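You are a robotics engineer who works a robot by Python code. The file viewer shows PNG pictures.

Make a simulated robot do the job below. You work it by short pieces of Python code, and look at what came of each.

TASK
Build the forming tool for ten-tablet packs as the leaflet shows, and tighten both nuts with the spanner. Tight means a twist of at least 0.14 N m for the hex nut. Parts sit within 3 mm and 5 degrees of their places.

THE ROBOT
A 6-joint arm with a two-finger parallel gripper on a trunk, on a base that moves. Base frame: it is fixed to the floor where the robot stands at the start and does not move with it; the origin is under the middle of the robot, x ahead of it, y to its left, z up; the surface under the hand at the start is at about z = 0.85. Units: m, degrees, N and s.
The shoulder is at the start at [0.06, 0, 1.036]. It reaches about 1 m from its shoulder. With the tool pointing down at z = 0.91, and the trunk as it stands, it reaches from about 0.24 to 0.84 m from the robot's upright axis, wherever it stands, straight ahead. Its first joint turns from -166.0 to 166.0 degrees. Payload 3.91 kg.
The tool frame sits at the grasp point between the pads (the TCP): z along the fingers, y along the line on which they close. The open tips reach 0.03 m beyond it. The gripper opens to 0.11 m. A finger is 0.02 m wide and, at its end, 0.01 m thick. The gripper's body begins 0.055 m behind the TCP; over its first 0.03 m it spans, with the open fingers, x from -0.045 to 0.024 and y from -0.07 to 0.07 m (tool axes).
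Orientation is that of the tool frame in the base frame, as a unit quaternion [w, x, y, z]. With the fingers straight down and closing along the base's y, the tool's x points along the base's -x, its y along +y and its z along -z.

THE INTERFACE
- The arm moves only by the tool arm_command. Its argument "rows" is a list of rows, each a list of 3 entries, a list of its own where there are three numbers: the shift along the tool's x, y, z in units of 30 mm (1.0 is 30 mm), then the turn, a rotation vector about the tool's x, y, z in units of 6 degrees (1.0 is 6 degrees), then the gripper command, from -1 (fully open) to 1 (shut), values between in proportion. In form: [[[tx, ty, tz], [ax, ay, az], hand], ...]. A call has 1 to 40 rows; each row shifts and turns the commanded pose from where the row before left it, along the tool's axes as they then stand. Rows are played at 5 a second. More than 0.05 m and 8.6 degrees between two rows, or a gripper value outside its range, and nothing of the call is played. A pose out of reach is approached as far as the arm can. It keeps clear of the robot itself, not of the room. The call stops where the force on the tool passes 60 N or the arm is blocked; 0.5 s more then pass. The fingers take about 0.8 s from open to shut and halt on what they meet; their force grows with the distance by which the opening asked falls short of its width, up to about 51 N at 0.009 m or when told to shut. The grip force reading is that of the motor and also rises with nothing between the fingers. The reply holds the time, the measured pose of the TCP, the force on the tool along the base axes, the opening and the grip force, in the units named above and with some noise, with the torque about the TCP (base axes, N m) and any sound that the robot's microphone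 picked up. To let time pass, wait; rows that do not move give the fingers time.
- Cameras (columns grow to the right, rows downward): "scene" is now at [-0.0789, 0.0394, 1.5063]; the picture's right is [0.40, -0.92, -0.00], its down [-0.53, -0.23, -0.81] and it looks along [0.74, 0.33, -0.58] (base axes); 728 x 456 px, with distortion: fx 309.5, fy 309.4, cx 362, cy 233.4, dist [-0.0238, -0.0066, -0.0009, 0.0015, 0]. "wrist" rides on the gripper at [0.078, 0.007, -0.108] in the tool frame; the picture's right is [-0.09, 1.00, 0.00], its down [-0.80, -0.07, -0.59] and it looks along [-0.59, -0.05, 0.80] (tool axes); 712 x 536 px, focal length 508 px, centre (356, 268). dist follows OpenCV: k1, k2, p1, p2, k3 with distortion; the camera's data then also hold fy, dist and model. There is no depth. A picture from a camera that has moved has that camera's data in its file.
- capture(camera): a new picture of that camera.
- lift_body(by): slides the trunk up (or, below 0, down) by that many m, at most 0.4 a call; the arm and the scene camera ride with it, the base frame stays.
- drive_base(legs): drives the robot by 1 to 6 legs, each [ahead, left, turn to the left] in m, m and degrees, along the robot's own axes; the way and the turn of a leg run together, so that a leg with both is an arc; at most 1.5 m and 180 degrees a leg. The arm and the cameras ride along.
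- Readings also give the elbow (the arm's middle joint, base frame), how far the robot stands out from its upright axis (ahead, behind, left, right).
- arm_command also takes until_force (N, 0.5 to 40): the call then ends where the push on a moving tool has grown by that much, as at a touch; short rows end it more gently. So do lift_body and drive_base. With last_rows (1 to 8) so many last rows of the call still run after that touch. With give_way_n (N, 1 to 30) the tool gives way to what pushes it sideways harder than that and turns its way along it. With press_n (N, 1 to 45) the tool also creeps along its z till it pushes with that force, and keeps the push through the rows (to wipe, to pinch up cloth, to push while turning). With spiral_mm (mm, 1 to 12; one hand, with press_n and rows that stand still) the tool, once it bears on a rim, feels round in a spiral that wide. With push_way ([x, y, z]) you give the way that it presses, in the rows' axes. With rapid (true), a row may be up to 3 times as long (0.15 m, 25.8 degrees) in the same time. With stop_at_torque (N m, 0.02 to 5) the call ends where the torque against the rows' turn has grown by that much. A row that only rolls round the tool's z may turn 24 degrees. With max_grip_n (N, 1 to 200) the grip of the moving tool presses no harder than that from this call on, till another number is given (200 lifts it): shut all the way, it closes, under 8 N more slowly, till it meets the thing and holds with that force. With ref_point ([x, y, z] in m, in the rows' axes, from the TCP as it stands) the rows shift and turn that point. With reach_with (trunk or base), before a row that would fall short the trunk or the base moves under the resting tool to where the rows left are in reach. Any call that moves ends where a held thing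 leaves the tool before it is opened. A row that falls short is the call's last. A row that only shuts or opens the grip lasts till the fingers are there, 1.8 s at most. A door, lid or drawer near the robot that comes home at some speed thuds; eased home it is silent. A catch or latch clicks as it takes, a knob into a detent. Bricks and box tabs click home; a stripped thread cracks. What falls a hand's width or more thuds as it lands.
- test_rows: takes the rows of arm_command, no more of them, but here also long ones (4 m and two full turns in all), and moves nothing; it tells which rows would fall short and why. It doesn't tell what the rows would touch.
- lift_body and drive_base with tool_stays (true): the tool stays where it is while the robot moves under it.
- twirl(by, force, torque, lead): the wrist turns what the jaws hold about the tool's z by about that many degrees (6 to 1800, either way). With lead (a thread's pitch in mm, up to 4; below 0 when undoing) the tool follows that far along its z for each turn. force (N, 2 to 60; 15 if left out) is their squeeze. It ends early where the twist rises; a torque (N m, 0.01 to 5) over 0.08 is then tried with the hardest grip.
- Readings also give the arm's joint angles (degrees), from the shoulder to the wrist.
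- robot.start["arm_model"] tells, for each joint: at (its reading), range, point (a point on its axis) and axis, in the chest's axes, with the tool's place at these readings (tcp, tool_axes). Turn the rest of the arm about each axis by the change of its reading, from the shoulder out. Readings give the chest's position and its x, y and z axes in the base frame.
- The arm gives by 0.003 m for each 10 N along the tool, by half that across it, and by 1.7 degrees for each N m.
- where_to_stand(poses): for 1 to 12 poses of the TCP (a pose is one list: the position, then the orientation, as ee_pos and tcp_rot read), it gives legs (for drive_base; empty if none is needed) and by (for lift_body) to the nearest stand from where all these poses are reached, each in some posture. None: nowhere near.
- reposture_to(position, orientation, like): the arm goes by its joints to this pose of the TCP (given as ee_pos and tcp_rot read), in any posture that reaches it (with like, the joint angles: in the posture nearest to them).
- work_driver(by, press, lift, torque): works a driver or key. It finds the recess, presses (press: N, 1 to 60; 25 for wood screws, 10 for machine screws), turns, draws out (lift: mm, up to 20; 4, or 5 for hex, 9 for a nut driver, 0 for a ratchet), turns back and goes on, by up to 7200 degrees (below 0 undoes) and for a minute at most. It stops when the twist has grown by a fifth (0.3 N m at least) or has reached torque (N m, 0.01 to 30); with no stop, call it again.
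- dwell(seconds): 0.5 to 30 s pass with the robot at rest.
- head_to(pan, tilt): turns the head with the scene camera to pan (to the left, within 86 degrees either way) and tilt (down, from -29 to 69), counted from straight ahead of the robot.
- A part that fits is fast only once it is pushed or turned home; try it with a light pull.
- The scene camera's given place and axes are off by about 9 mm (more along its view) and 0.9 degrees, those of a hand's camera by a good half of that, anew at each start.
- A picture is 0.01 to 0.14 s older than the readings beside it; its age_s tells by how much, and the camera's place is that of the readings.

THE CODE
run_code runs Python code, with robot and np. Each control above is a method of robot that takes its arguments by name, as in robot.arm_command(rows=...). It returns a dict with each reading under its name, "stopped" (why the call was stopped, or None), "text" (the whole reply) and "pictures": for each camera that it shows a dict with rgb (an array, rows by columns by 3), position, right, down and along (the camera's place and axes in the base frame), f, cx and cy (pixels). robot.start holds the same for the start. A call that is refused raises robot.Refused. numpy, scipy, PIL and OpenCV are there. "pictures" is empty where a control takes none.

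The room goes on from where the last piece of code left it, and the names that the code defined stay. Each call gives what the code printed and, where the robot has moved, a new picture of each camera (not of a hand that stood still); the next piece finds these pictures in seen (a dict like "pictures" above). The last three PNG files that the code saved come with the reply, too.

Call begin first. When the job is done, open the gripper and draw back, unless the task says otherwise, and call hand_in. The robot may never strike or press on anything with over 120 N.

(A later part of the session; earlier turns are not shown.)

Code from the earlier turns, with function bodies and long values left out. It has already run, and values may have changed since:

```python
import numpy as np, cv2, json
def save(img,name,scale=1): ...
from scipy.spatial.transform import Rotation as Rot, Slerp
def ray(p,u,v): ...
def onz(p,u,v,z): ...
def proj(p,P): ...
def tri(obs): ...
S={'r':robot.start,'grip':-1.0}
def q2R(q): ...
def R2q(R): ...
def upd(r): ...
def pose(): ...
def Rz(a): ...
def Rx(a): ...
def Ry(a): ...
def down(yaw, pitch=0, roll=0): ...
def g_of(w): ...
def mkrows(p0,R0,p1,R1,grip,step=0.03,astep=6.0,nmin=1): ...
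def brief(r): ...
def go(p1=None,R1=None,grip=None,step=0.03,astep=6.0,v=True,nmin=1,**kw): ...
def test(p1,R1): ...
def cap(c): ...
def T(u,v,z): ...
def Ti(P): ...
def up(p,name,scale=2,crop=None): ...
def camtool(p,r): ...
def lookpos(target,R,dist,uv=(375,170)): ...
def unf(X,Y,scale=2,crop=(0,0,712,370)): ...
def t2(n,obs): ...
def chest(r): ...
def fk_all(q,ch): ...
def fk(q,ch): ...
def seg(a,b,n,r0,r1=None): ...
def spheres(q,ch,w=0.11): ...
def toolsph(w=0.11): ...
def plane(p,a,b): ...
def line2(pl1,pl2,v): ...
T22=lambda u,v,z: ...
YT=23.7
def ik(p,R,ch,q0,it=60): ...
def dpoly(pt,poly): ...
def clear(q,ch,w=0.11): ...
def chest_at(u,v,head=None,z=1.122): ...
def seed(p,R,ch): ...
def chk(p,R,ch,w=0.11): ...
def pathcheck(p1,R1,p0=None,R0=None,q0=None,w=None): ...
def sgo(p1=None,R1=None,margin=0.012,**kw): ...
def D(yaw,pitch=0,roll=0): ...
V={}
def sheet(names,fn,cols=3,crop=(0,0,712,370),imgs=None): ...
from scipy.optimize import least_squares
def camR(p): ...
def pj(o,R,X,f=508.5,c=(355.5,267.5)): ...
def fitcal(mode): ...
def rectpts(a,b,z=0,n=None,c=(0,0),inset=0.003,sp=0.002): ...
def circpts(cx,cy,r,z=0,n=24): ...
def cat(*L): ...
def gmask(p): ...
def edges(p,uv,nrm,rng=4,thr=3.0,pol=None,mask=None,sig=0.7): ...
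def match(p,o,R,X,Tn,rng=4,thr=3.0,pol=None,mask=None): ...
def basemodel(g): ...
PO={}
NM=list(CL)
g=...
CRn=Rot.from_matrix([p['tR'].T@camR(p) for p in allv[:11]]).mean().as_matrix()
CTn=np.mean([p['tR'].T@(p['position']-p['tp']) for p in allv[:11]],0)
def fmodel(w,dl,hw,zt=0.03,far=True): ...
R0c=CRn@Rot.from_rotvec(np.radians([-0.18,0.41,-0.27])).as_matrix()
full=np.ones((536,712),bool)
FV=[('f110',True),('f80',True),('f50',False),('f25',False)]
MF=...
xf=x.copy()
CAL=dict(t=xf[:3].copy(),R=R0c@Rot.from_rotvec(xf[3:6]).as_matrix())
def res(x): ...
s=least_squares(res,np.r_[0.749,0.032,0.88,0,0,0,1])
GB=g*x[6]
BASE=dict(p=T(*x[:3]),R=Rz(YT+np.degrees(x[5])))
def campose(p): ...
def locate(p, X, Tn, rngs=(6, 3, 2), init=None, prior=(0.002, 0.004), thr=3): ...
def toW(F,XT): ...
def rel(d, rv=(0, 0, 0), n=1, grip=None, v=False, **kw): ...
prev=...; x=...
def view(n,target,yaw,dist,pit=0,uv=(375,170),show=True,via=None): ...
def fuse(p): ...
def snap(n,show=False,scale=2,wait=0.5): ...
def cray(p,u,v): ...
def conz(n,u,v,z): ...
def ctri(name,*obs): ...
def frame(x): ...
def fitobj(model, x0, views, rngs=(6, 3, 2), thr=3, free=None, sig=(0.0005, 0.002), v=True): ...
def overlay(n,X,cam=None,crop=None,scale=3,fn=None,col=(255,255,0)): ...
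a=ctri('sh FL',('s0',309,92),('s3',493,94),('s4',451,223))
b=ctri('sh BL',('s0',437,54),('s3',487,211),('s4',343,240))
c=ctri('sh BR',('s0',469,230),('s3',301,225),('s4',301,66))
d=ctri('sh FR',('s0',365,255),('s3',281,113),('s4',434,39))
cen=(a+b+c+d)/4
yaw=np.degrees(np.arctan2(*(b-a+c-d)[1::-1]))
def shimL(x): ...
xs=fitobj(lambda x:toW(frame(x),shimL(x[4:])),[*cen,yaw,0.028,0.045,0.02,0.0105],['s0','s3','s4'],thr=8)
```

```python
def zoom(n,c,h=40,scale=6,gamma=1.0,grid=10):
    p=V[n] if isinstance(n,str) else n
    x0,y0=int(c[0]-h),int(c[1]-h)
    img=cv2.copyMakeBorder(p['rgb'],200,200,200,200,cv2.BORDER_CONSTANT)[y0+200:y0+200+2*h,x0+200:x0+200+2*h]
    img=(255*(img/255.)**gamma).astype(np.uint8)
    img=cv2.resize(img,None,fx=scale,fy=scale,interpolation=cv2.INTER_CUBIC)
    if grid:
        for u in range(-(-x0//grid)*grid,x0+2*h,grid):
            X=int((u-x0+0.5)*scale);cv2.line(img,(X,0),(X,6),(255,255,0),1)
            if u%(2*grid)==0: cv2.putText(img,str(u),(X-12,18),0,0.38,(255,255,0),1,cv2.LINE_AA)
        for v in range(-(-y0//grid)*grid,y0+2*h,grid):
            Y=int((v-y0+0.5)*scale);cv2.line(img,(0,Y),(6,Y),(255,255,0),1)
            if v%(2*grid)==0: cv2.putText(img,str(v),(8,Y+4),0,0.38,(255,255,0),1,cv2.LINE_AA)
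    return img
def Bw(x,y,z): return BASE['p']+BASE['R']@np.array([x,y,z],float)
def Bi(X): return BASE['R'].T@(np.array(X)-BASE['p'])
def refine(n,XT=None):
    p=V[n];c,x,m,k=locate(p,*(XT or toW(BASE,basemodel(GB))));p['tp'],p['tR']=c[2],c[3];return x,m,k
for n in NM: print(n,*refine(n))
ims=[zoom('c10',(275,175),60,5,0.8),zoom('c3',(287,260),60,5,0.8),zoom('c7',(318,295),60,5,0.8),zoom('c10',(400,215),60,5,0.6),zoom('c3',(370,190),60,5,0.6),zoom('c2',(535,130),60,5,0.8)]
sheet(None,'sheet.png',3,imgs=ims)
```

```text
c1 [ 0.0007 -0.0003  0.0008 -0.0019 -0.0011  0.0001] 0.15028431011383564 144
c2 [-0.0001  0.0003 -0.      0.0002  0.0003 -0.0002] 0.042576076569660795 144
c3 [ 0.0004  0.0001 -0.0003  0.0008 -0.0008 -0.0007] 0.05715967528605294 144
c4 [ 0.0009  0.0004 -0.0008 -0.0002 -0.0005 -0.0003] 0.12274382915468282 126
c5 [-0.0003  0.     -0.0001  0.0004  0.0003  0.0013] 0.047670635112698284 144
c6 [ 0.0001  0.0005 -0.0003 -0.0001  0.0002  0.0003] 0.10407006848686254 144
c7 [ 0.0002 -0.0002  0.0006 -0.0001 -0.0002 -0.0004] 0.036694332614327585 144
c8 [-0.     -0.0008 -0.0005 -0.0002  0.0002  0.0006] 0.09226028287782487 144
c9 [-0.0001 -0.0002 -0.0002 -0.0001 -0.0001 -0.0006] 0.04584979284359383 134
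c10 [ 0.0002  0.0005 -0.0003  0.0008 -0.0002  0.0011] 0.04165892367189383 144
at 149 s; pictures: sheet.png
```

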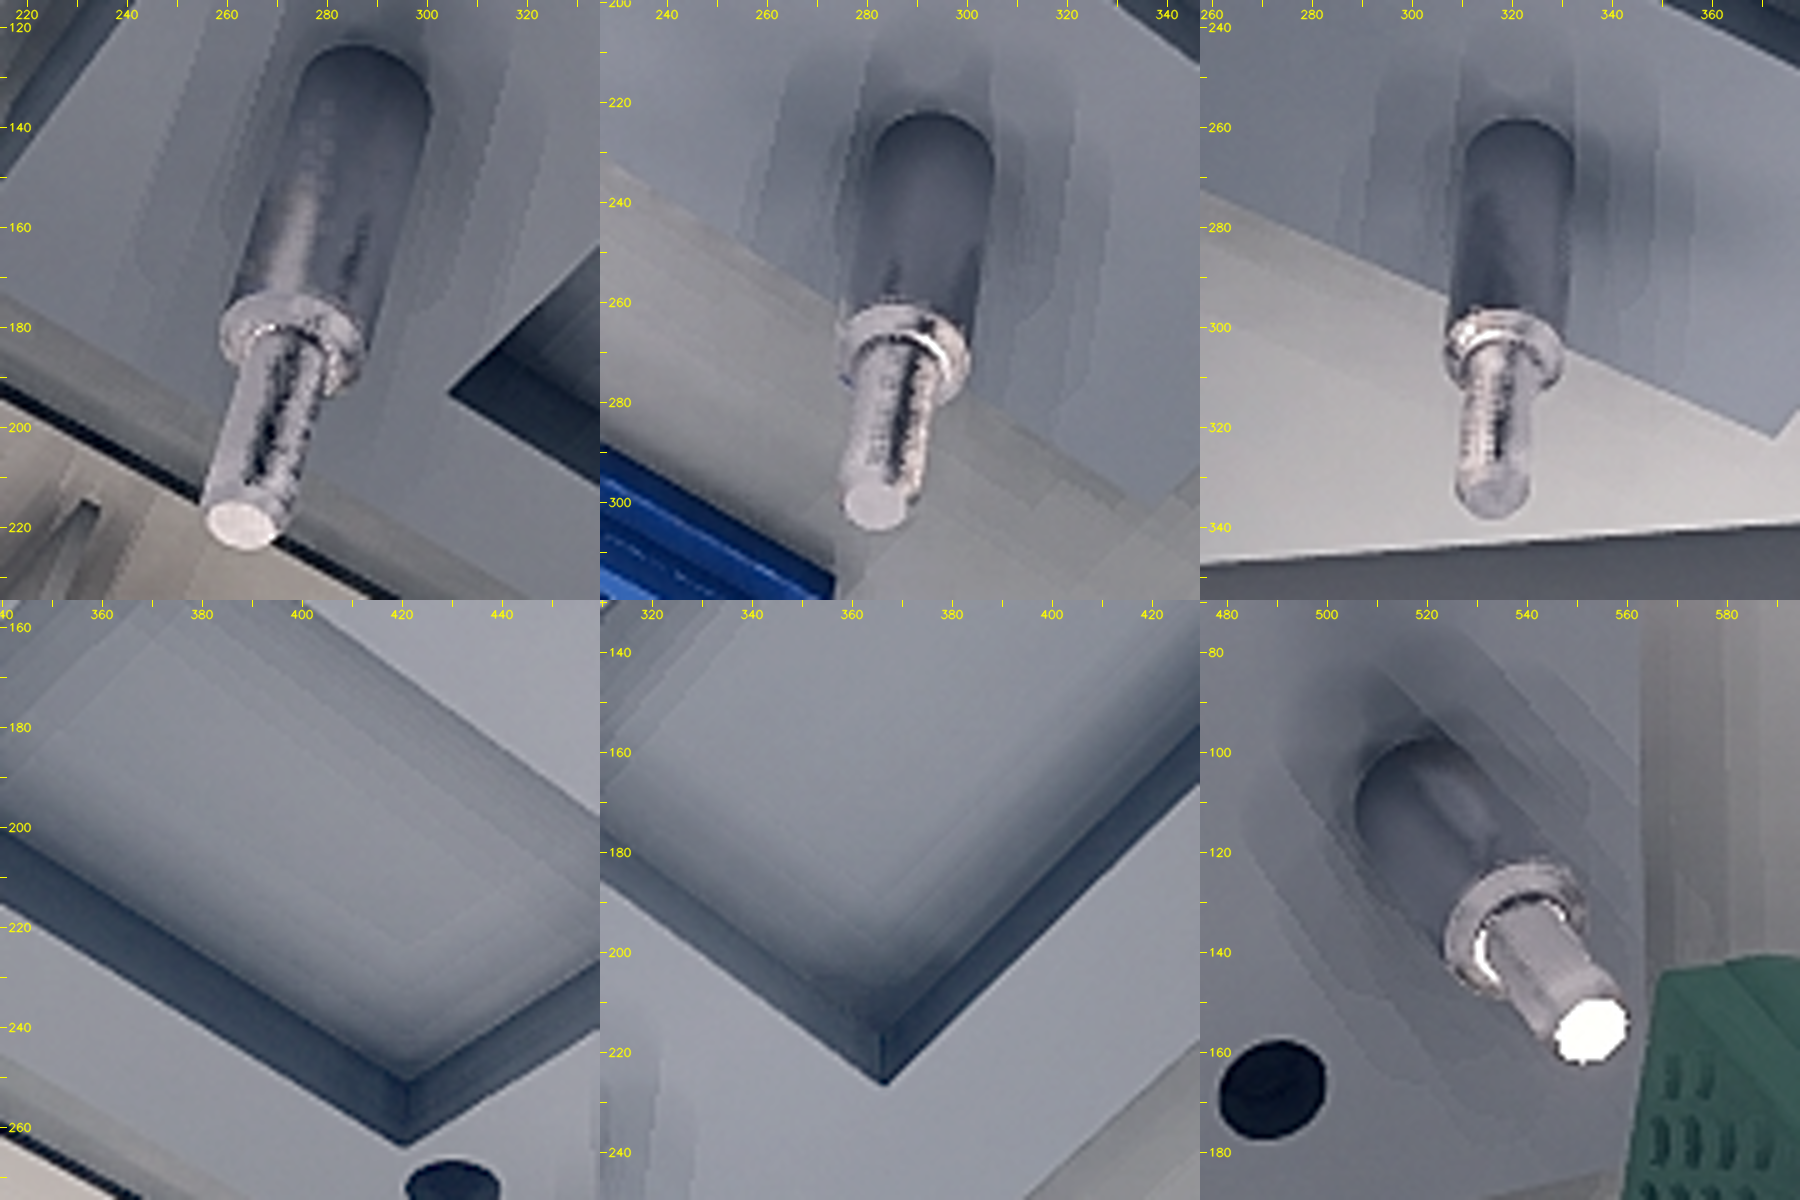

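```python
print('stud L top',Bi(T(*ctri(None,('c10',262.7,219.3),('c3',281.5,300.5),('c7',316,333.7)))))
print('stud R top',Bi(T(*ctri(None,('c2',553,155.5),('c7',316,333.7)))))
print('stud L top',Bi(T(*ctri('L',('c10',262.7,219.3),('c3',281.5,300.5),('c2',241.5,229.5)))))
def vert(n,xy,u,v):
    s=least_squares(lambda z:pj(*campose(V[n]),Bw(xy[0],xy[1],z[0]))[0]-[u,v],[0.0]);return s.x[0],s.fun
print('floor',vert('c10',(-GB[0],-GB[1]),421,250.5),vert('c3',(-GB[0],GB[1]),366,216))
print('shoulder',vert('c10',(0,0.0765),273,184),vert('c3',(0,0.0765),287.7,271.5),vert('c2',(0,-0.0765),538,135.5))
for n,uv in [('c6',(169,43)),('c6',(581,86)),('c6',(530,277)),('c5',(160,74)),('c5',(403,311))]: print('corner',Bi(T(*conz(n,*uv,BASE['p'][2]))))
sgo(T(0.85,-0.05,1.05),D(60),v=False)
sgo(Bw(0.042,-0.01,0.09),D(90),grip=g_of(0.004))
sgo(Bw(0.042,-0.01,0.038),D(90))
p=snap('t');print(refine('t'));print('vision',Bi(p['tp']),'ee',Bi(p['ee']))
r=rel([0,0,-0.013],n=26,until_force=2.0,v=True)
r=upd(robot.dwell(seconds=1.5));print(r['text'])
p=snap('t2');print(refine('t2'));print('vision',Bi(p['tp']),'ee',Bi(p['ee']),p['ee'])
rel([0,0,0.02],v=True)
```

```text
stud L top [-0.      0.0386  0.1022]
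stud R top [-0.0001 -0.0766  0.0602]
L [0.75   0.1082 0.939 ] [(-0.1, 0.1), (0.2, 0.0), (-0.1, -0.2)]
stud L top [0.     0.0766 0.0605]
floor (np.float64(-0.012148751921660506), array([-0.2141, -0.0076])) (np.float64(-0.012338073018712474), array([-0.1888,  0.0075]))
shoulder (np.float64(0.03745577966977032), array([0.2605, 0.0766])) (np.float64(0.03749223698040766), array([-0.9247, -0.1576])) (np.float64(0.03726014501412084), array([-0.3486,  0.265 ]))
corner [-0.0522 -0.1001  0.    ]
corner [-0.0527  0.1008  0.    ]
corner [0.0519 0.101  0.    ]
corner [ 0.0515 -0.099   0.    ]
corner [0.0516 0.1009 0.    ]
t 152.0 pos [0.7129, 0.3386, 0.9675] q [-0.002, 0.837, -0.547, -0.002] F [0.2, 0.4, -0.5] M [0.02, 0.0, -0.05] open 0.0043 gf 0.0 stop None
t 152.9 pos [0.7158, 0.3375, 0.9177] q [-0.001, 0.837, -0.548, -0.002] F [-0.2, 0.5, 0.7] M [0.01, 0.04, 0.06] open 0.0043 gf 0.0 stop None
(array([-0.0006, -0.0003, -0.001 ,  0.0002, -0.0007,  0.0008]), np.float64(0.10883365181084528), np.int64(75))
vision [ 0.0421 -0.0098  0.0378] ee [ 0.043  -0.0095  0.0388]
t 157.2 pos [0.7161, 0.338, 0.9102] q [-0.001, 0.837, -0.548, -0.002] F [0.6, -0.2, -0.1] M [0.02, 0.02, 0.02] open 0.0043 gf 0.1 stop stopped in row 17: the force on the tool changed by as much as was asked; the commanded pose now lies on the row's line, as far along as the tool got
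time_s: 158.7
ee_pos: [0.7161, 0.338, 0.9102]
tcp_rot: [-0.001, 0.837, -0.548, -0.002]
force: [-0.1, -0.1, -0.2]
mean force: [0.04, -0.1, -0.09]
moment: [-0.02, 0.02, -0.01]
opening: 0.0043
gripper_force: 0.0
joint angles: [-10.3, 57.4, 0.0, 72.9, 0.3, 49.6, -79.0]
elbow: [0.478, 0.2498, 1.3881]
trunk travel left (down, up): [-0.529, 0.011]
robot x, y, heading: [0.1489, 0.0325, 24.2]
stands out: [0.698, 0.28, 0.28, 0.28]
chest position: [0.1503, 0.0361, 1.1136]
chest axes: [[0.9104, 0.4137, -0.0017], [-0.4137, 0.9104, -0.0003], [0.0014, 0.001, 1.0]]
head pan, tilt: [4.9, 44.9]
(array([ 0.0009, -0.0002, -0.0014,  0.0002, -0.0017,  0.0003]), np.float64(0.08135641057099464), np.int64(77))
vision [ 0.0427 -0.0106  0.0305] ee [ 0.0426 -0.0095  0.0318] [0.7161 0.338  0.9103]
t 160.4 pos [0.7169, 0.3361, 0.9296] q [-0.001, 0.837, -0.548, -0.002] F [0.0, 0.0, 0.5] M [0.04, 0.0, 0.0] open 0.0043 gf 0.0 stop None
at 160 s; pictures: scene, wrist
```

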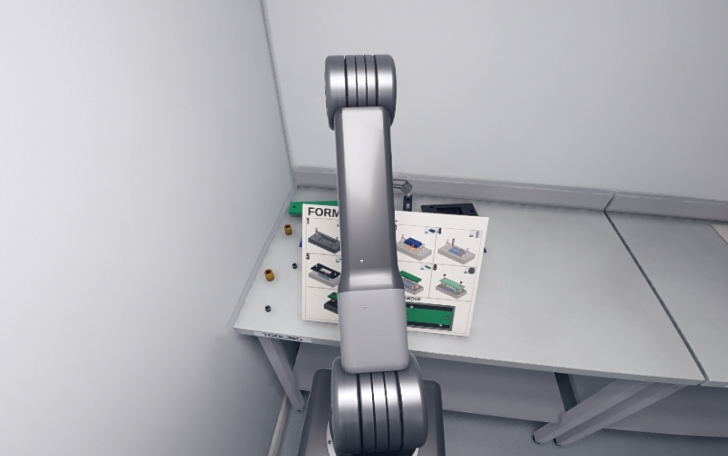

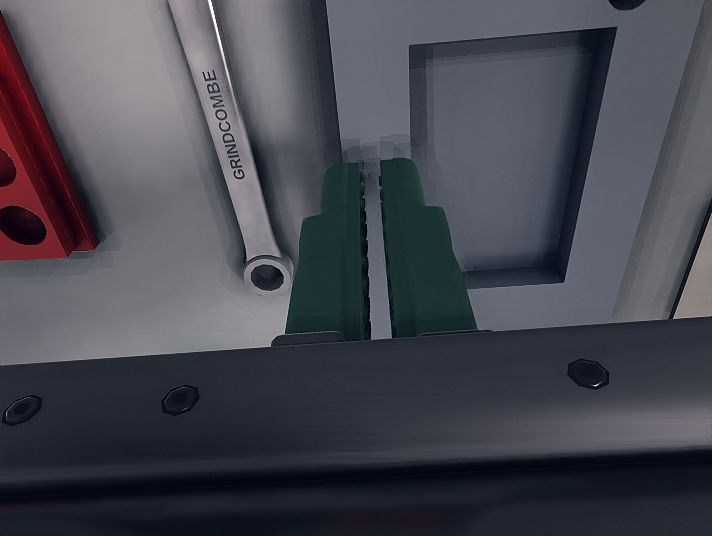

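```python
def rawpose(p):
    Rt=Rot.from_matrix([camR(p)@CRn.T,p['eR']]).mean().as_matrix();return 0.55*p['ee']+0.45*(p['position']-Rt@CTn),Rt
VN=NM+['t','t2']
XB,TB=toW(BASE,basemodel(GB))
MT={n:match(V[n],*campose(V[n]),XB,TB,2) for n in VN}
RP={n:rawpose(V[n]) for n in VN}
def unpack(x):
    return dict(t=x[:3],R=CAL['R']@Rot.from_rotvec(x[3:6]).as_matrix()),dict(p=x[6:9],R=Rz(x[9])),x[10],x[11:14]
def res(x):
    C,B,sc,(dl,hw,zt)=unpack(x);X=toW(B,basemodel(GB*sc))[0];out=[]
    for i,n in enumerate(VN):
        z=x[14+6*i:20+6*i];Rt=Rot.from_rotvec(z[3:]).as_matrix()@RP[n][1];pt=RP[n][0]+z[:3];e,nr,ok=MT[n]
        out+=[np.clip(((pj(pt+Rt@C['t'],Rt@C['R'],X)-e)*nr).sum(1)[ok],-0.6,0.6)/0.3 if False else ((pj(pt+Rt@C['t'],Rt@C['R'],X)-e)*nr).sum(1)[ok]/0.35,z[:3]/0.00045,z[3:]/0.0012]
        if n=='t2': out.append([(pt[2]-B['p'][2]-zt-0.0001)/0.0002])
    for n,f in FV:
        e,nr,ok=MF[n];out.append(((pj(C['t'],C['R'],fmodel(V[n]['open'],dl,hw,zt,far=f)[0])-e)*nr).sum(1)[ok]/0.6)
    out.append([(zt-0.030)/0.0004,(B['p'][2]-0.880)/0.0005])
    return np.concatenate(out)
x0=np.r_[CAL['t'],0,0,0,BASE['p'],YT-0.68,1,xf[6],xf[7],0.03,np.zeros(6*len(VN))]
s=least_squares(res,x0,x_scale='jac',loss='soft_l1',f_scale=2);x=s.x
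print(x[:3]*1000,np.degrees(x[3:6]),Ti(x[6:9]),x[9]-YT,x[10],x[11:14]*1000,GB*x[10]*1000)
print(np.round(x[14:].reshape(-1,6)*1000,2))
```

```text
[  73.2247    1.5375 -107.0894] [ 0.0041 -0.0544  0.0022] [0.749  0.0317 0.8797] -0.7236461579971234 0.9965695367319372 [ 1.1671  9.7754 29.7575] [29.6661 46.7616 31.1319 57.2487  6.3839]
[[ 0.29 -0.09  0.79 -1.26 -0.85 -0.18]
 [-0.44  0.18  0.17  0.01  0.67 -0.45]
 [ 0.01  0.13  0.05  0.47 -0.31 -0.87]
 [ 0.63  0.5  -0.5  -0.06 -0.66 -0.63]
 [-0.46  0.35  0.2   0.85  0.61  1.1 ]
 [ 0.06  0.61  0.01  0.38  0.17  0.04]
 [ 0.36 -0.18  0.83 -0.   -0.72 -0.68]
 [ 0.08 -1.   -0.14 -0.37  0.03  0.4 ]
 [-0.15 -0.41  0.01 -0.48 -0.05 -0.77]
 [-0.16 -0.07  0.05  0.44 -0.25  1.06]
 [-0.87 -0.13 -0.32  0.13 -0.46  0.61]
 [ 0.56 -0.05 -0.75  0.13 -0.95  0.21]]
at 160 s; pictures: none, as the robot has not moved
```

```python
C_,B_,sc,fing=unpack(x); CAL=dict(t=C_['t'].copy(),R=C_['R']); BASE=dict(p=B_['p'].copy(),R=B_['R']); GB=GB*sc; YB=x[9]-YT; ZT=0.0298
xs=fitobj(lambda x:toW(frame(x),shimL(x[4:])),xs,['s0','s3','s4'],thr=8)
def servo(XT,pt,Rt,tol=0.0004,atol=0.2,it=6,name='t',thr=3,v=True,zt=None,rngs=(6,3,2)):
    for i in range(it):
        p=snap(name);c,x,m,k=locate(p,*XT,thr=thr,rngs=rngs);p['tp'],p['tR']=c[2],c[3]
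        d=pt-c[2];rv=np.degrees(Rot.from_matrix(Rt@c[3].T).as_rotvec())
        if v: print('  err mm',np.round(Ti(d)*1000,2),'deg',np.round(Ti(rv),2),'med',round(m,2),'n',k)
        if np.abs(Ti(d)[:2]).max()<tol and abs(d[2])<(zt or tol*1.5) and np.abs(rv).max()<atol: break
        if i<it-1: rel(d,rv if np.abs(rv).max()>atol*0.6 else (0,0,0))
    return p
sgo(Bw(0.042,-0.01,0.13),D(90),v=False,grip=g_of(0.078))
sgo(T(0.80,-0.1,1.01),D(0),v=False)
Rg=D(xs[3]-90)
sgo(T(xs[0],xs[1],0.99),Rg,v=False)
sgo(T(xs[0],xs[1],0.915),Rg)
SH=toW(frame(xs),shimL(xs[4:]))
p=servo(SH,T(xs[0],xs[1],xs[2]+ZT+0.008),Rg,tol=0.0006,thr=8)
```

```text
fit [ 0.792  -0.2505  0.8688 20.3502  0.0286  0.0457  0.0201  0.0111] med 0.089 n [128, 128, 128] shift mm [[-0.4, -0.0, 0.2], [0.4, -0.0, -0.2], [-0.0, 0.0, 0.0]]
t 169.6 pos [0.8236, 0.0868, 0.9163] q [0.0, 0.39, 0.921, 0.001] F [0.5, -0.2, 0.1] M [0.01, 0.0, -0.01] open 0.0774 gf 0.1 stop None
  err mm [ 2.66  1.78 -8.87] deg [-0.05  0.02 -0.13] med 0.13 n 126
  err mm [-0.09 -1.79 -0.52] deg [ 0.19 -0.06  0.15] med 0.14 n 128
  err mm [-0.12 -0.07  0.46] deg [ 0.19 -0.08  0.15] med 0.14 n 128
  err mm [-0.43 -0.2   0.18] deg [-0.36 -0.13 -0.35] med 0.12 n 128
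  err mm [-1.11  0.19  0.14] deg [0.05 0.35 0.13] med 0.11 n 128
  err mm [ 0.68  1.14 -0.  ] deg [ 0.03 -0.24  0.16] med 0.14 n 128
at 175 s; pictures: scene, wrist
```

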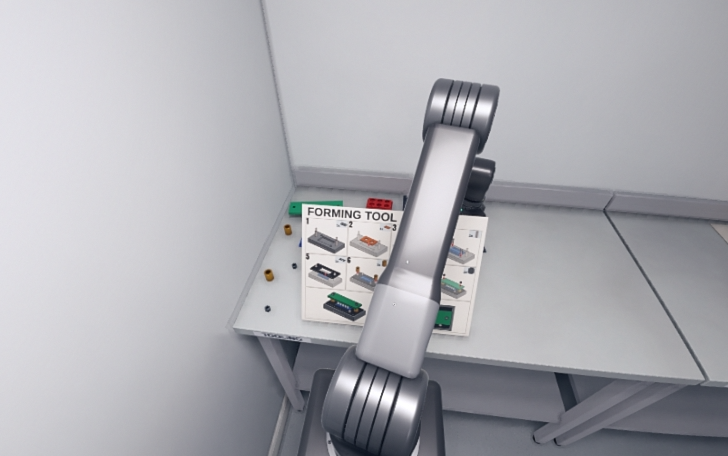

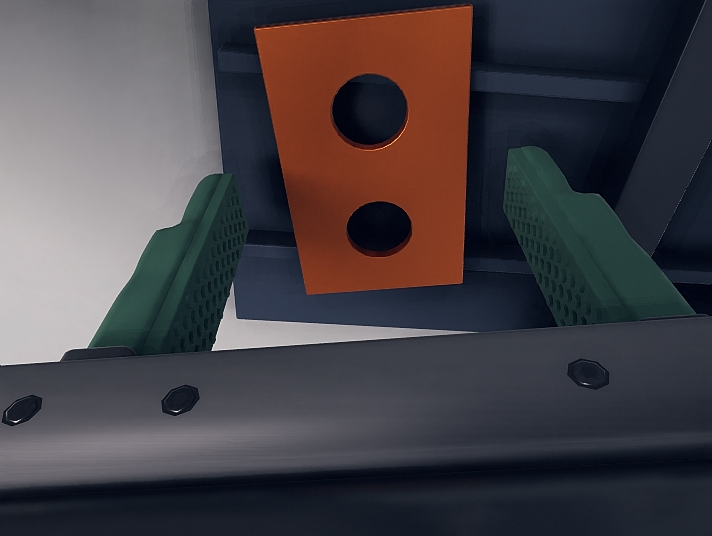

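```python
def servo(XT,pt,Rt,tol=0.0004,atol=0.3,it=6,name='t',thr=3,v=True,zt=None,rngs=(6,3,2),fresh=True):
    k_=0
    for i in range(it):
        p=snap(name);c,x,m,k=locate(p,*XT,thr=thr,rngs=rngs);p['tp'],p['tR']=c[2],c[3]
        d=pt-c[2];rv=np.degrees(Rot.from_matrix(Rt@c[3].T).as_rotvec())
        if v: print('  err mm',np.round(Ti(d)*1000,2),'deg',np.round(Ti(rv),2),'med',round(m,2),'n',k)
        if np.abs(Ti(d)[:2]).max()<tol and abs(d[2])<(zt or tol*1.5) and np.abs(rv).max()<atol: break
        if i<it-1:
            gn=np.where(np.abs(d)>0.0012,0.95,0.6);ga=np.where(np.abs(rv)>0.45,0.95,0.5)
            rel(d*gn,rv*ga)
    return p
p=servo(SH,T(xs[0],xs[1],xs[2]+ZT-0.0038),Rg,tol=0.0007,zt=0.0004,thr=8,atol=0.5)
r=rel([0,0,0],grip=1,max_grip_n=15,n=1,v=True)
r=upd(robot.dwell(seconds=0.5));brief(r)
snap('g0')
rel([0,0,0.015],n=3,v=True)
snap('g1',True)
```

```text
err mm [  0.67   1.14 -11.76] deg [ 0.03 -0.24  0.16] med 0.14 n 128
  err mm [-0.46  0.39  0.29] deg [ 0.   -0.2   0.14] med 0.14 n 128
t 178.9 pos [0.8262, 0.091, 0.8943] q [0.0, 0.392, 0.92, -0.001] F [0.2, -1.1, -0.3] M [-0.02, -0.01, 0.0] open 0.0568 gf 15.4 stop None
t 179.4 pos [0.8261, 0.0911, 0.8943] q [0.0, 0.392, 0.92, -0.001] F [-0.3, 0.0, -0.2] M [0.0, -0.05, -0.01] open 0.0568 gf 15.3 stop None
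t 181.0 pos [0.8262, 0.0901, 0.9087] q [-0.001, 0.392, 0.92, -0.001] F [-0.8, -0.3, -1.2] M [-0.03, 0.02, 0.05] open 0.0568 gf 15.6 stop None
at 181 s; pictures: scene, wrist, g1.png
```

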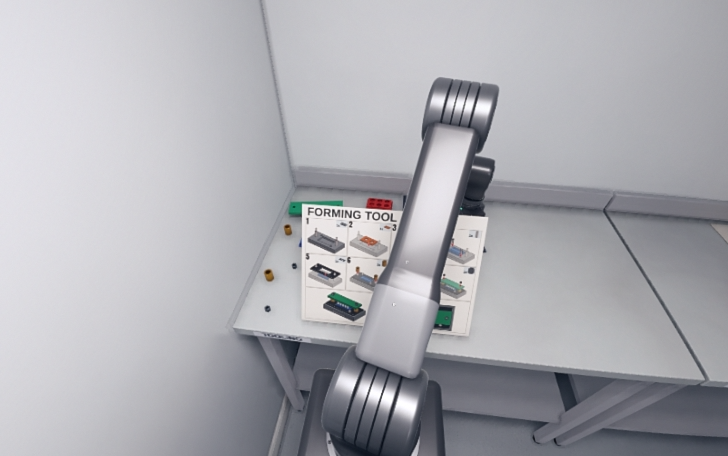

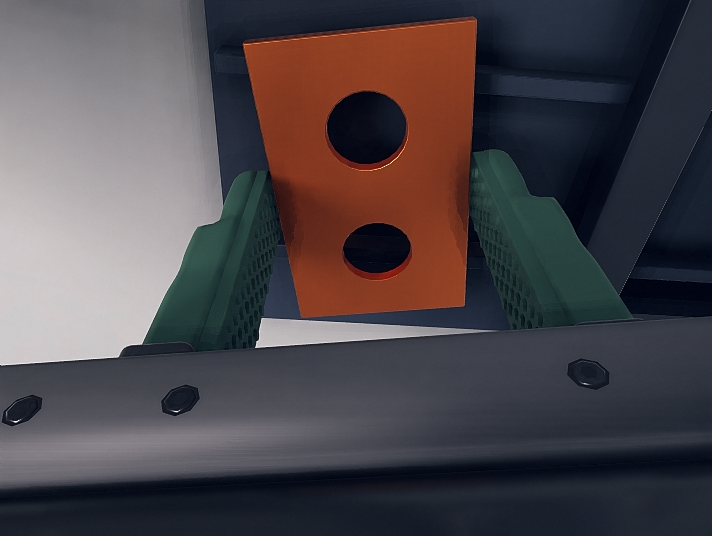

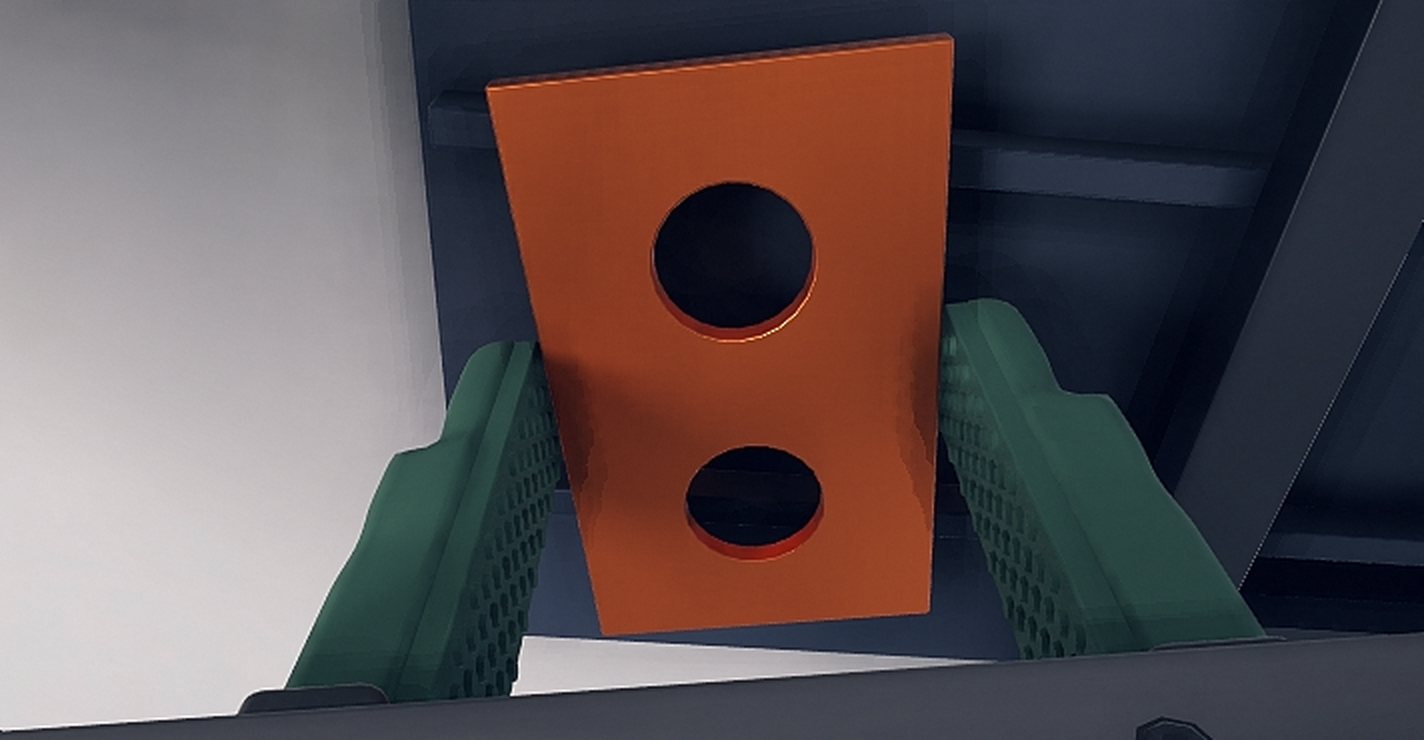

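```python
def inhand(p,XT,F0,rngs=(6,3,2),thr=6,mask=None,prior=(0.003,0.02),v=True):
    # F0: guess (position, rotation) of the part in the tool frame
    x=np.zeros(6)
    def F(x): return dict(p=F0['p']+x[:3],R=Rot.from_rotvec(x[3:]).as_matrix()@F0['R'])
    for rng in rngs:
        X,Tn=toW(F(x),XT);e,nr,ok=match(p,CAL['t'],CAL['R'],X,Tn,rng,thr,mask=mask)
        s=least_squares(lambda x:np.r_[((pj(CAL['t'],CAL['R'],toW(F(x),XT)[0])-e)*nr).sum(1)[ok],x[:3]/prior[0]*0.3,x[3:]/prior[1]*0.3],x,loss='soft_l1',f_scale=0.3,x_scale=0.001);x=s.x
    if v: print('in hand',np.round(F(x)['p']*1000,2),'rot',np.round(np.degrees(x[3:]),2),'med',round(np.median(abs(s.fun)),2),'n',ok.sum())
    return F(x)
def held_guess(p,Fw): return dict(p=p['tR'].T@(Fw['p']-p['tp']),R=p['tR'].T@Fw['R'])
def tool_for(Fh,Fw):
    Rt=Fw['R']@Fh['R'].T;return Fw['p']-Rt@Fh['p'],Rt
def boxpts(a,b,z0,z1): return np.array([[x,y,z] for x in(-a,a) for y in(-b,b) for z in(z0,z1)])
def setmask(p,hulls,dil=7):
    p.pop('mask',None);m=gmask(p).astype(np.uint8);fm=np.zeros_like(m)
    for H in hulls: cv2.fillConvexPoly(fm,cv2.convexHull(pj(CAL['t'],CAL['R'],H).astype(np.int32)),1)
    p['mask']=(m>0)&(cv2.dilate(fm,np.ones((dil,dil),np.uint8))==0)
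HELD=[]
_snap0=snap
def snap(n,show=False,scale=2,wait=0.5):
    p=_snap0(n,show,scale,wait)
    if HELD: setmask(p,HELD)
    return p
FH=inhand(V['g1'],shimL(xs[4:]),dict(p=np.array([0,0,0.026]),R=Rg.T@frame(xs)['R']))
HELD=[boxpts(0.029,0.046,-0.003,0)@FH['R'].T+FH['p']]
for n in NM: refine(n)
xo=fitobj(lambda x:toW(BASE,cat(basemodel(GB),rectpts(x[0],x[1],n=30))),[0.052,0.1],NM,rngs=(3,2),sig=(0.0002,0.001))
BM=toW(BASE,cat(basemodel(GB),rectpts(xo[0],xo[1],n=30)))
sgo(T(xs[0],xs[1],0.995),v=False,step=0.02)
pt,Rt=tool_for(FH,dict(p=Bw(0,0,0.09),R=BASE['R']))
sgo(pt,Rt,step=0.02)
p=snap('t');print(refine('t',BM))
pt,Rt=tool_for(FH,dict(p=Bw(0,0,0.015),R=BASE['R']))
sgo(pt,Rt,step=0.015)
p=snap('t');print(refine('t',BM),Bi(p['tp']))
FH=inhand(p,shimL(xs[4:]),FH,mask=full)
overlay('t',BM[0],crop=(100,0,620,370),scale=3,fn='o.png')
```

```text
in hand [-0.15  0.04 26.15] rot [-0.18  0.13 -0.1 ] med 0.15 n 113
fit [0.0522 0.1004] med 0.062 n [225, 233, 217, 202, 226, 235, 237, 222, 214, 250] shift mm [[-0.1, 0.0, -0.3], [0.0, 0.0, -0.0], [0.0, 0.0, 0.0], [0.0, 0.0, 0.1], [0.0, 0.0, -0.0], [0.0, 0.1, 0.1], [-0.0, -0.1, 0.0], [-0.1, -0.1, 0.1], [-0.0, 0.0, -0.1], [0.1, -0.0, 0.1]]
t 186.9 pos [0.6736, 0.3338, 0.9916] q [0.0, 0.551, 0.835, -0.002] F [0.7, -0.3, -0.8] M [0.03, -0.02, 0.0] open 0.0568 gf 15.7 stop None
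(array([ 0.0006, -0.0007,  0.0002, -0.0005, -0.0003,  0.0007]), np.float64(0.08095077183273361), np.int64(27))
t 188.9 pos [0.673, 0.3277, 0.9236] q [0.0, 0.554, 0.832, -0.004] F [0.5, 1.9, -1.5] M [0.03, 0.02, 0.01] open 0.0568 gf 15.8 stop None
(array([ 0.0012, -0.0003, -0.0015,  0.0011,  0.0003,  0.0008]), np.float64(0.059452797409917865), np.int64(33)) [ 0.0002 -0.0036  0.0426]
in hand [ 0.59  0.06 25.92] rot [ 0.34 -0.75  0.06] med 0.33 n 106
at 189 s; pictures: scene, wrist, o.png
```

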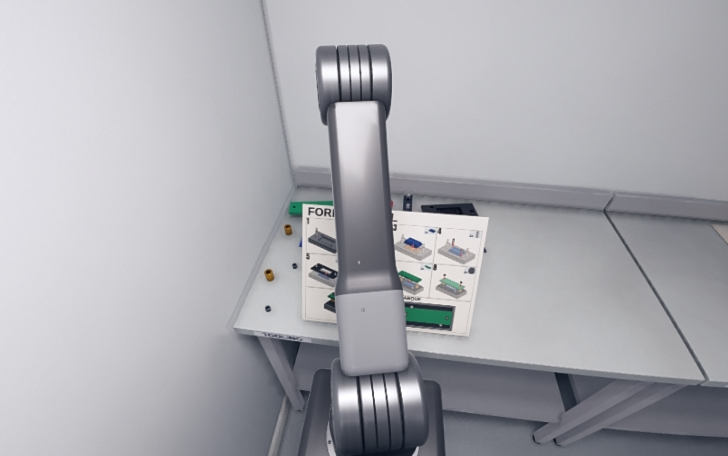

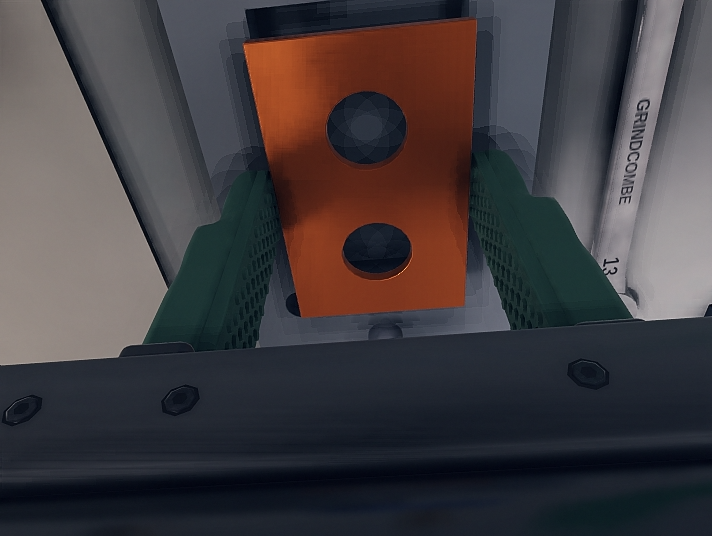

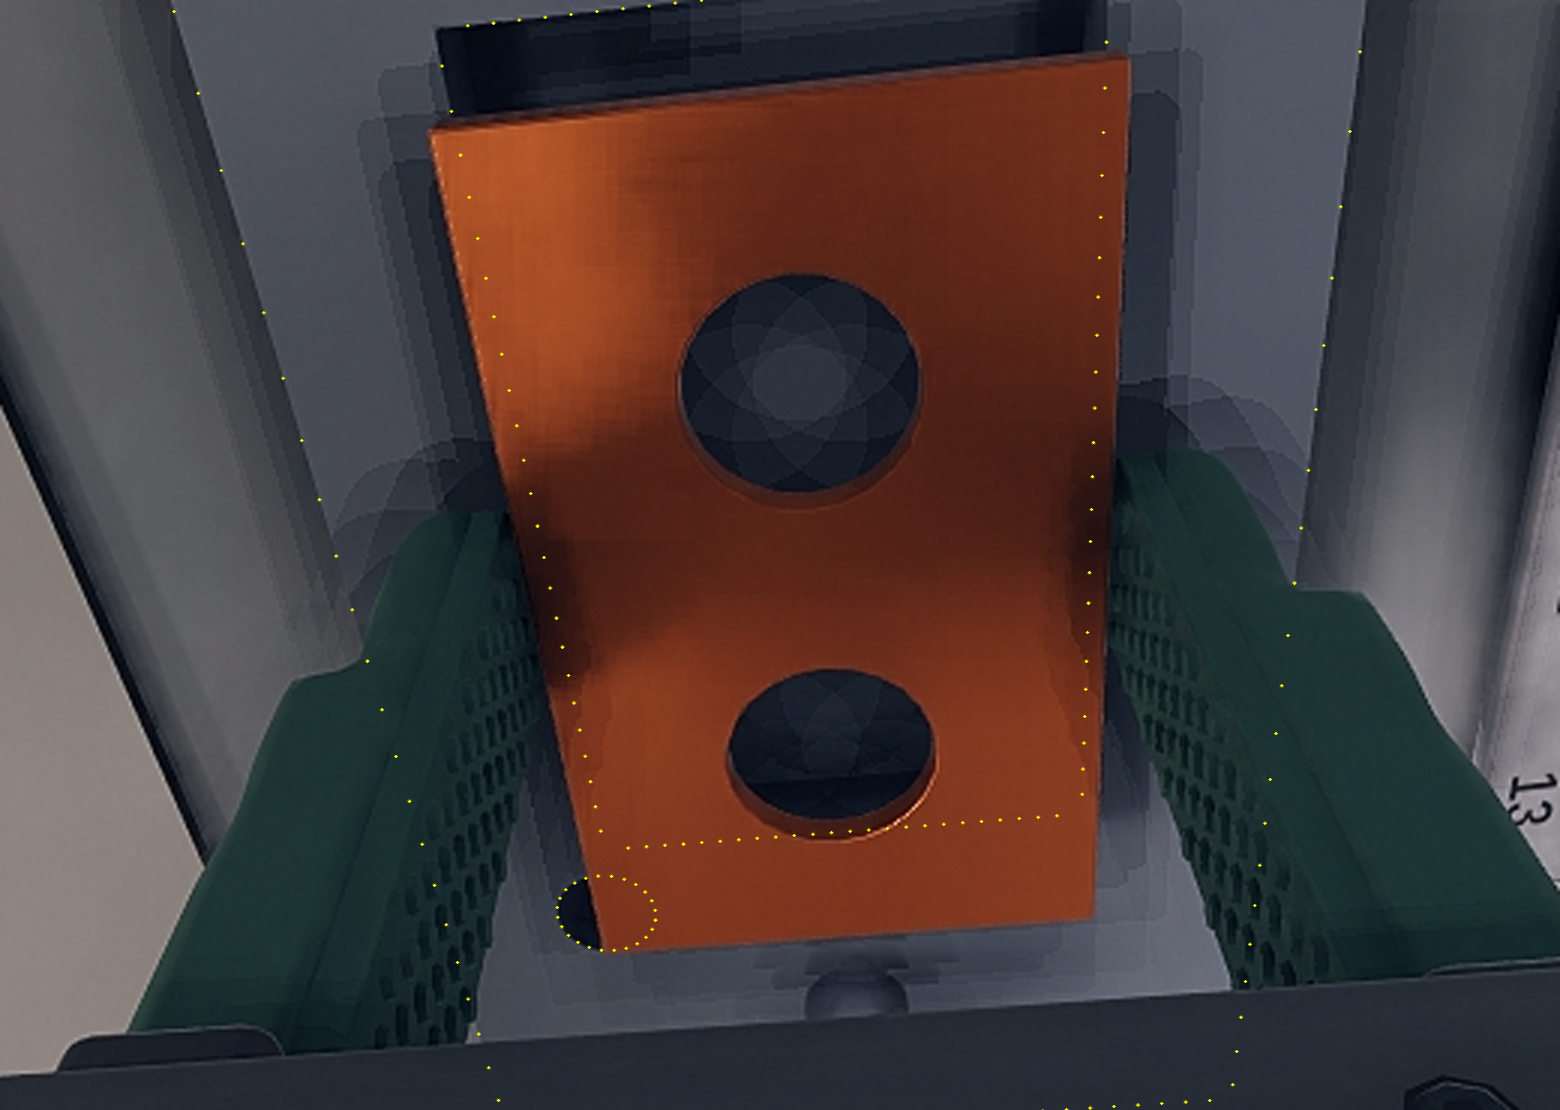

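```python
def sil(XT,cam,th,sign=1):
    # top-face outline -> outline against the background; sign=+1 outer contour (ccw), -1 hole
    X,Tn=XT;nr=sign*np.c_[Tn[:,1],-Tn[:,0],np.zeros(len(X))];vis=((cam-X)*nr).sum(1)>0
    X=X.copy();X[vis,2]-=th;return X,Tn
def camin(F): return F['R'].T@(CAL['t']-F['p'])
FH=dict(p=np.array([0,0,0.026]),R=Rg.T@frame(xs)['R']);cm=camin(FH)
SHS=cat(sil(rectpts(xs[4],xs[5],n=20),cm,0.003),sil(circpts(0,-xs[6],xs[7]),cm,0.003,-1),sil(circpts(0,xs[6],xs[7]),cm,0.003,-1))
F1=inhand(V['t'],SHS,FH,rngs=(3,2),mask=full)
FH=inhand(V['g1'],shimL(xs[4:]),FH,rngs=(3,2))
def setmask(p,hulls,dil=5):
    p.pop('mask',None);m=gmask(p).astype(np.uint8);fm=np.zeros_like(m)
    for H in hulls: cv2.fillConvexPoly(fm,cv2.convexHull(np.round(pj(CAL['t'],CAL['R'],H)).astype(np.int32)),1)
    p['mask']=(m>0)&(cv2.dilate(fm,np.ones((dil,dil),np.uint8))==0)
BM=toW(BASE,cat(rectpts(GB[0],GB[1],sp=0.0015),circpts(-GB[2],-GB[3],GB[4],n=36),circpts(GB[2],GB[3],GB[4],n=36),rectpts(xo[0],xo[1],sp=0.003)))
pt,Rt=tool_for(FH,dict(p=Bw(0,0,0.0065),R=BASE['R']))
p=servo(BM,pt,Rt,tol=0.0004,rngs=(4,2))
overlay('t',BM[0],crop=(100,0,620,370),scale=3,fn='o.png')
```

```text
in hand [ 0.04  0.03 26.23] rot [-0.15 -0.01 -0.05] med 0.17 n 120
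in hand [-0.15  0.04 26.14] rot [-0.17  0.13 -0.1 ] med 0.15 n 113
  err mm [-0.09  3.8  -9.92] deg [ 0.03 -0.18  0.14] med 0.08 n 64
  err mm [-0.38  0.02 -0.08] deg [ 0.06 -0.15  0.13] med 0.06 n 96
at 191 s; pictures: scene, wrist, o.png
```

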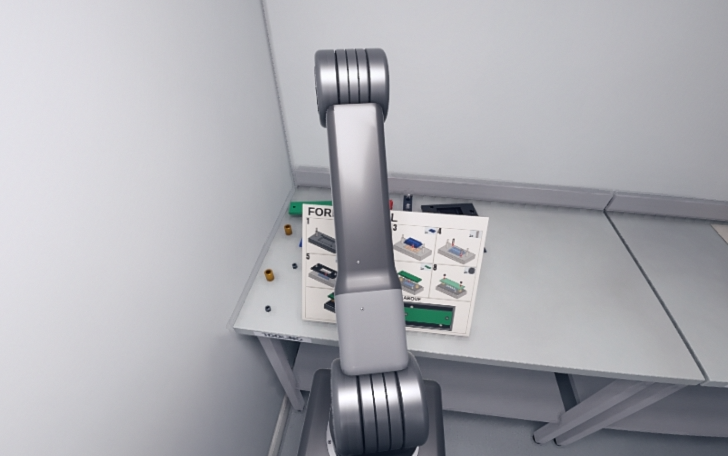

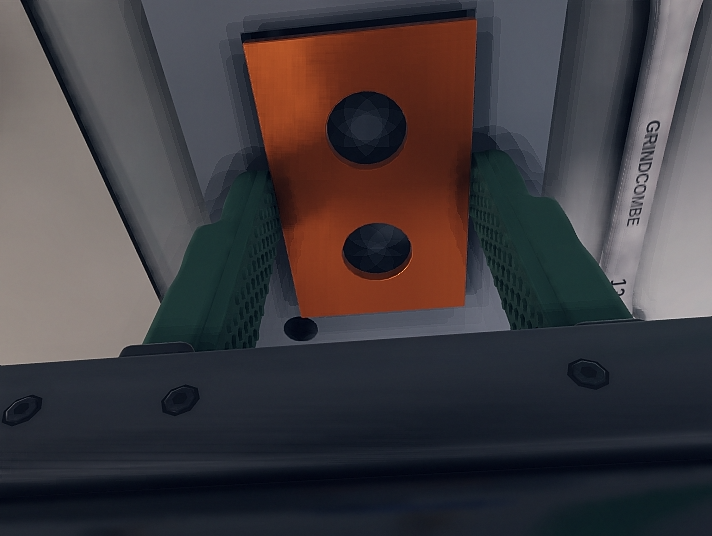

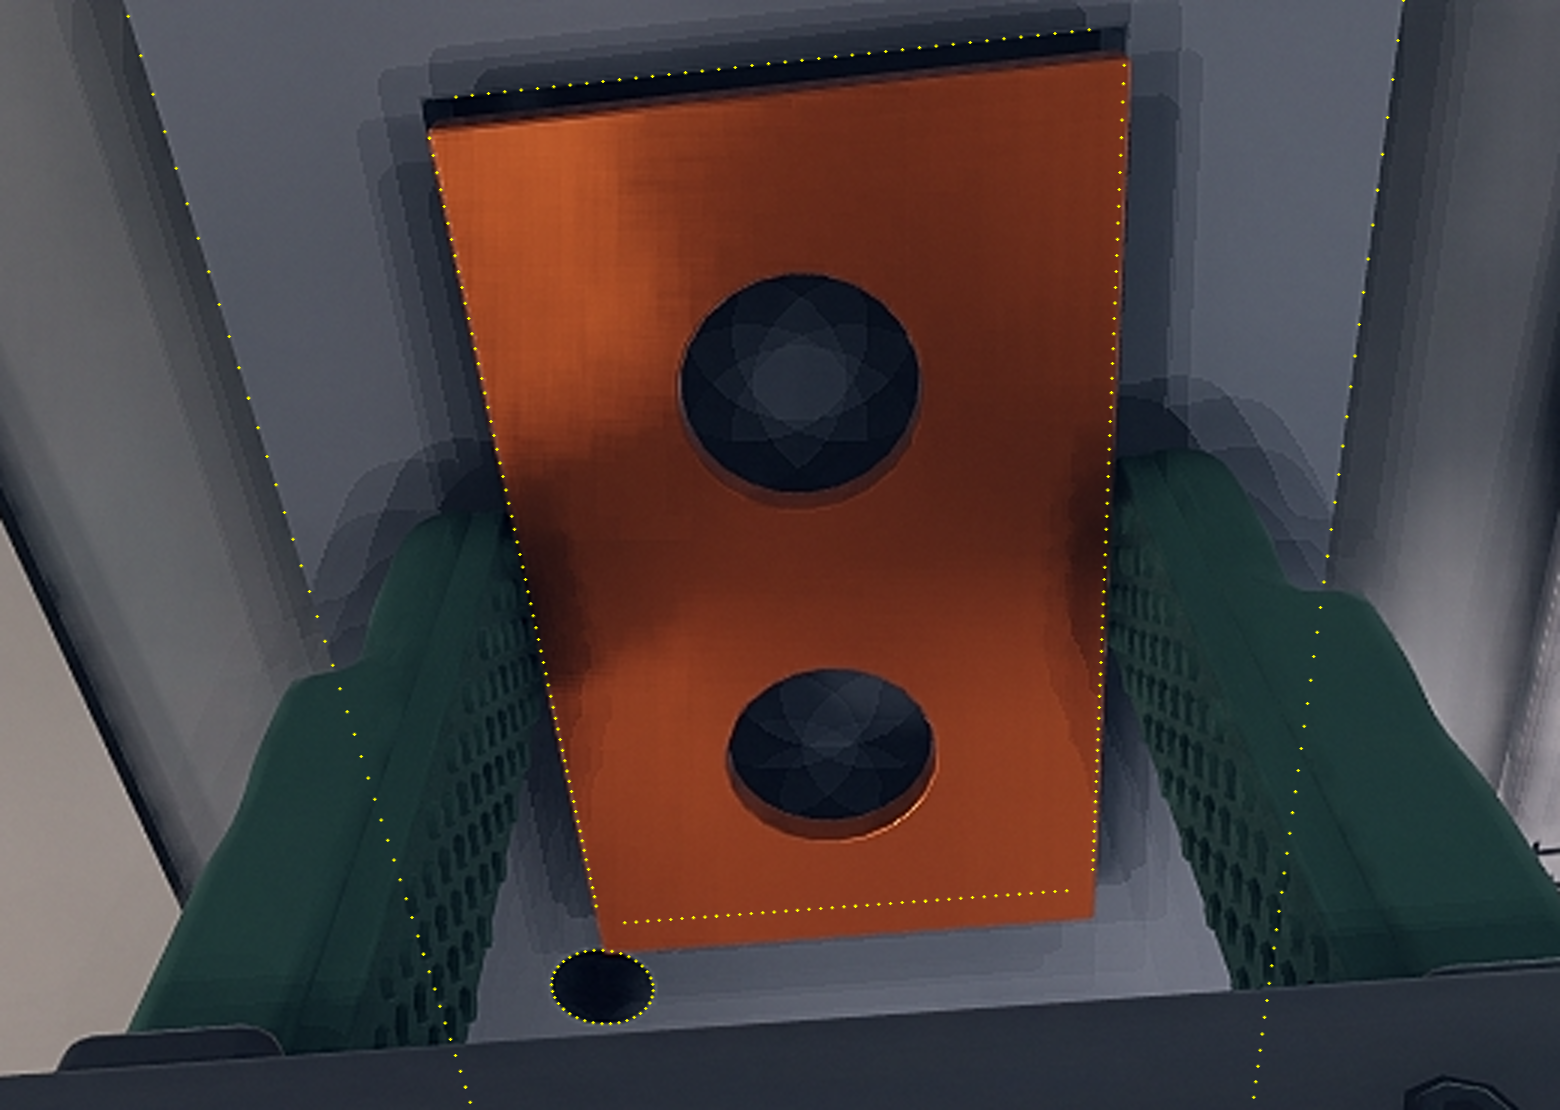

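```python
pt,Rt=tool_for(FH,dict(p=Bw(0,0,0.0042),R=BASE['R']))
p=servo(BM,pt,Rt,tol=0.00035,zt=0.0005,atol=0.25,rngs=(4,2),it=10)
e=Bi(p['tp']+p['tR']@FH['p']);print(e,S['r']['mean force'] if 'mean force' in S['r'] else S['r']['force'])
if np.abs(e[:2]).max()<0.0005:
    r=rel([0,0,0],grip=g_of(0.063),v=True);print(r['text'])
    HELD=[]
    p=snap('t')
    rel([0,0,0.03],grip=g_of(0.063),n=3,v=True)
    p=snap('t2',True)
```

```text
err mm [-0.31 -0.01 -2.3 ] deg [ 0.07 -0.16  0.12] med 0.06 n 95
  err mm [-0.2  -0.21 -1.04] deg [ 0.06 -0.14  0.12] med 0.05 n 95
  err mm [ 0.07 -0.47 -0.85] deg [0.03 0.31 0.12] med 0.07 n 96
  err mm [ 0.03  0.3  -0.58] deg [0.04 0.27 0.13] med 0.07 n 95
  err mm [0.   0.5  0.47] deg [ 0.11 -0.14 -0.22] med 0.07 n 96
  err mm [ 0.12  0.18 -0.31] deg [ 0.12 -0.1  -0.25] med 0.07 n 95
  err mm [-0.84 -0.15 -0.05] deg [ 0.1  -0.16 -0.23] med 0.07 n 96
  err mm [-0.22 -1.29  0.55] deg [-0.23  0.01  0.09] med 0.03 n 53
  err mm [-0.22 -0.45 -0.2 ] deg [-0.25  0.03  0.08] med 0.06 n 66
  err mm [ 0.7   0.35 -0.01] deg [-0.23  0.01  0.08] med 0.06 n 93
[-0.0007 -0.0003  0.0042] [-0.01, 0.11, -1.52]
at 200 s; pictures: scene, wrist
```

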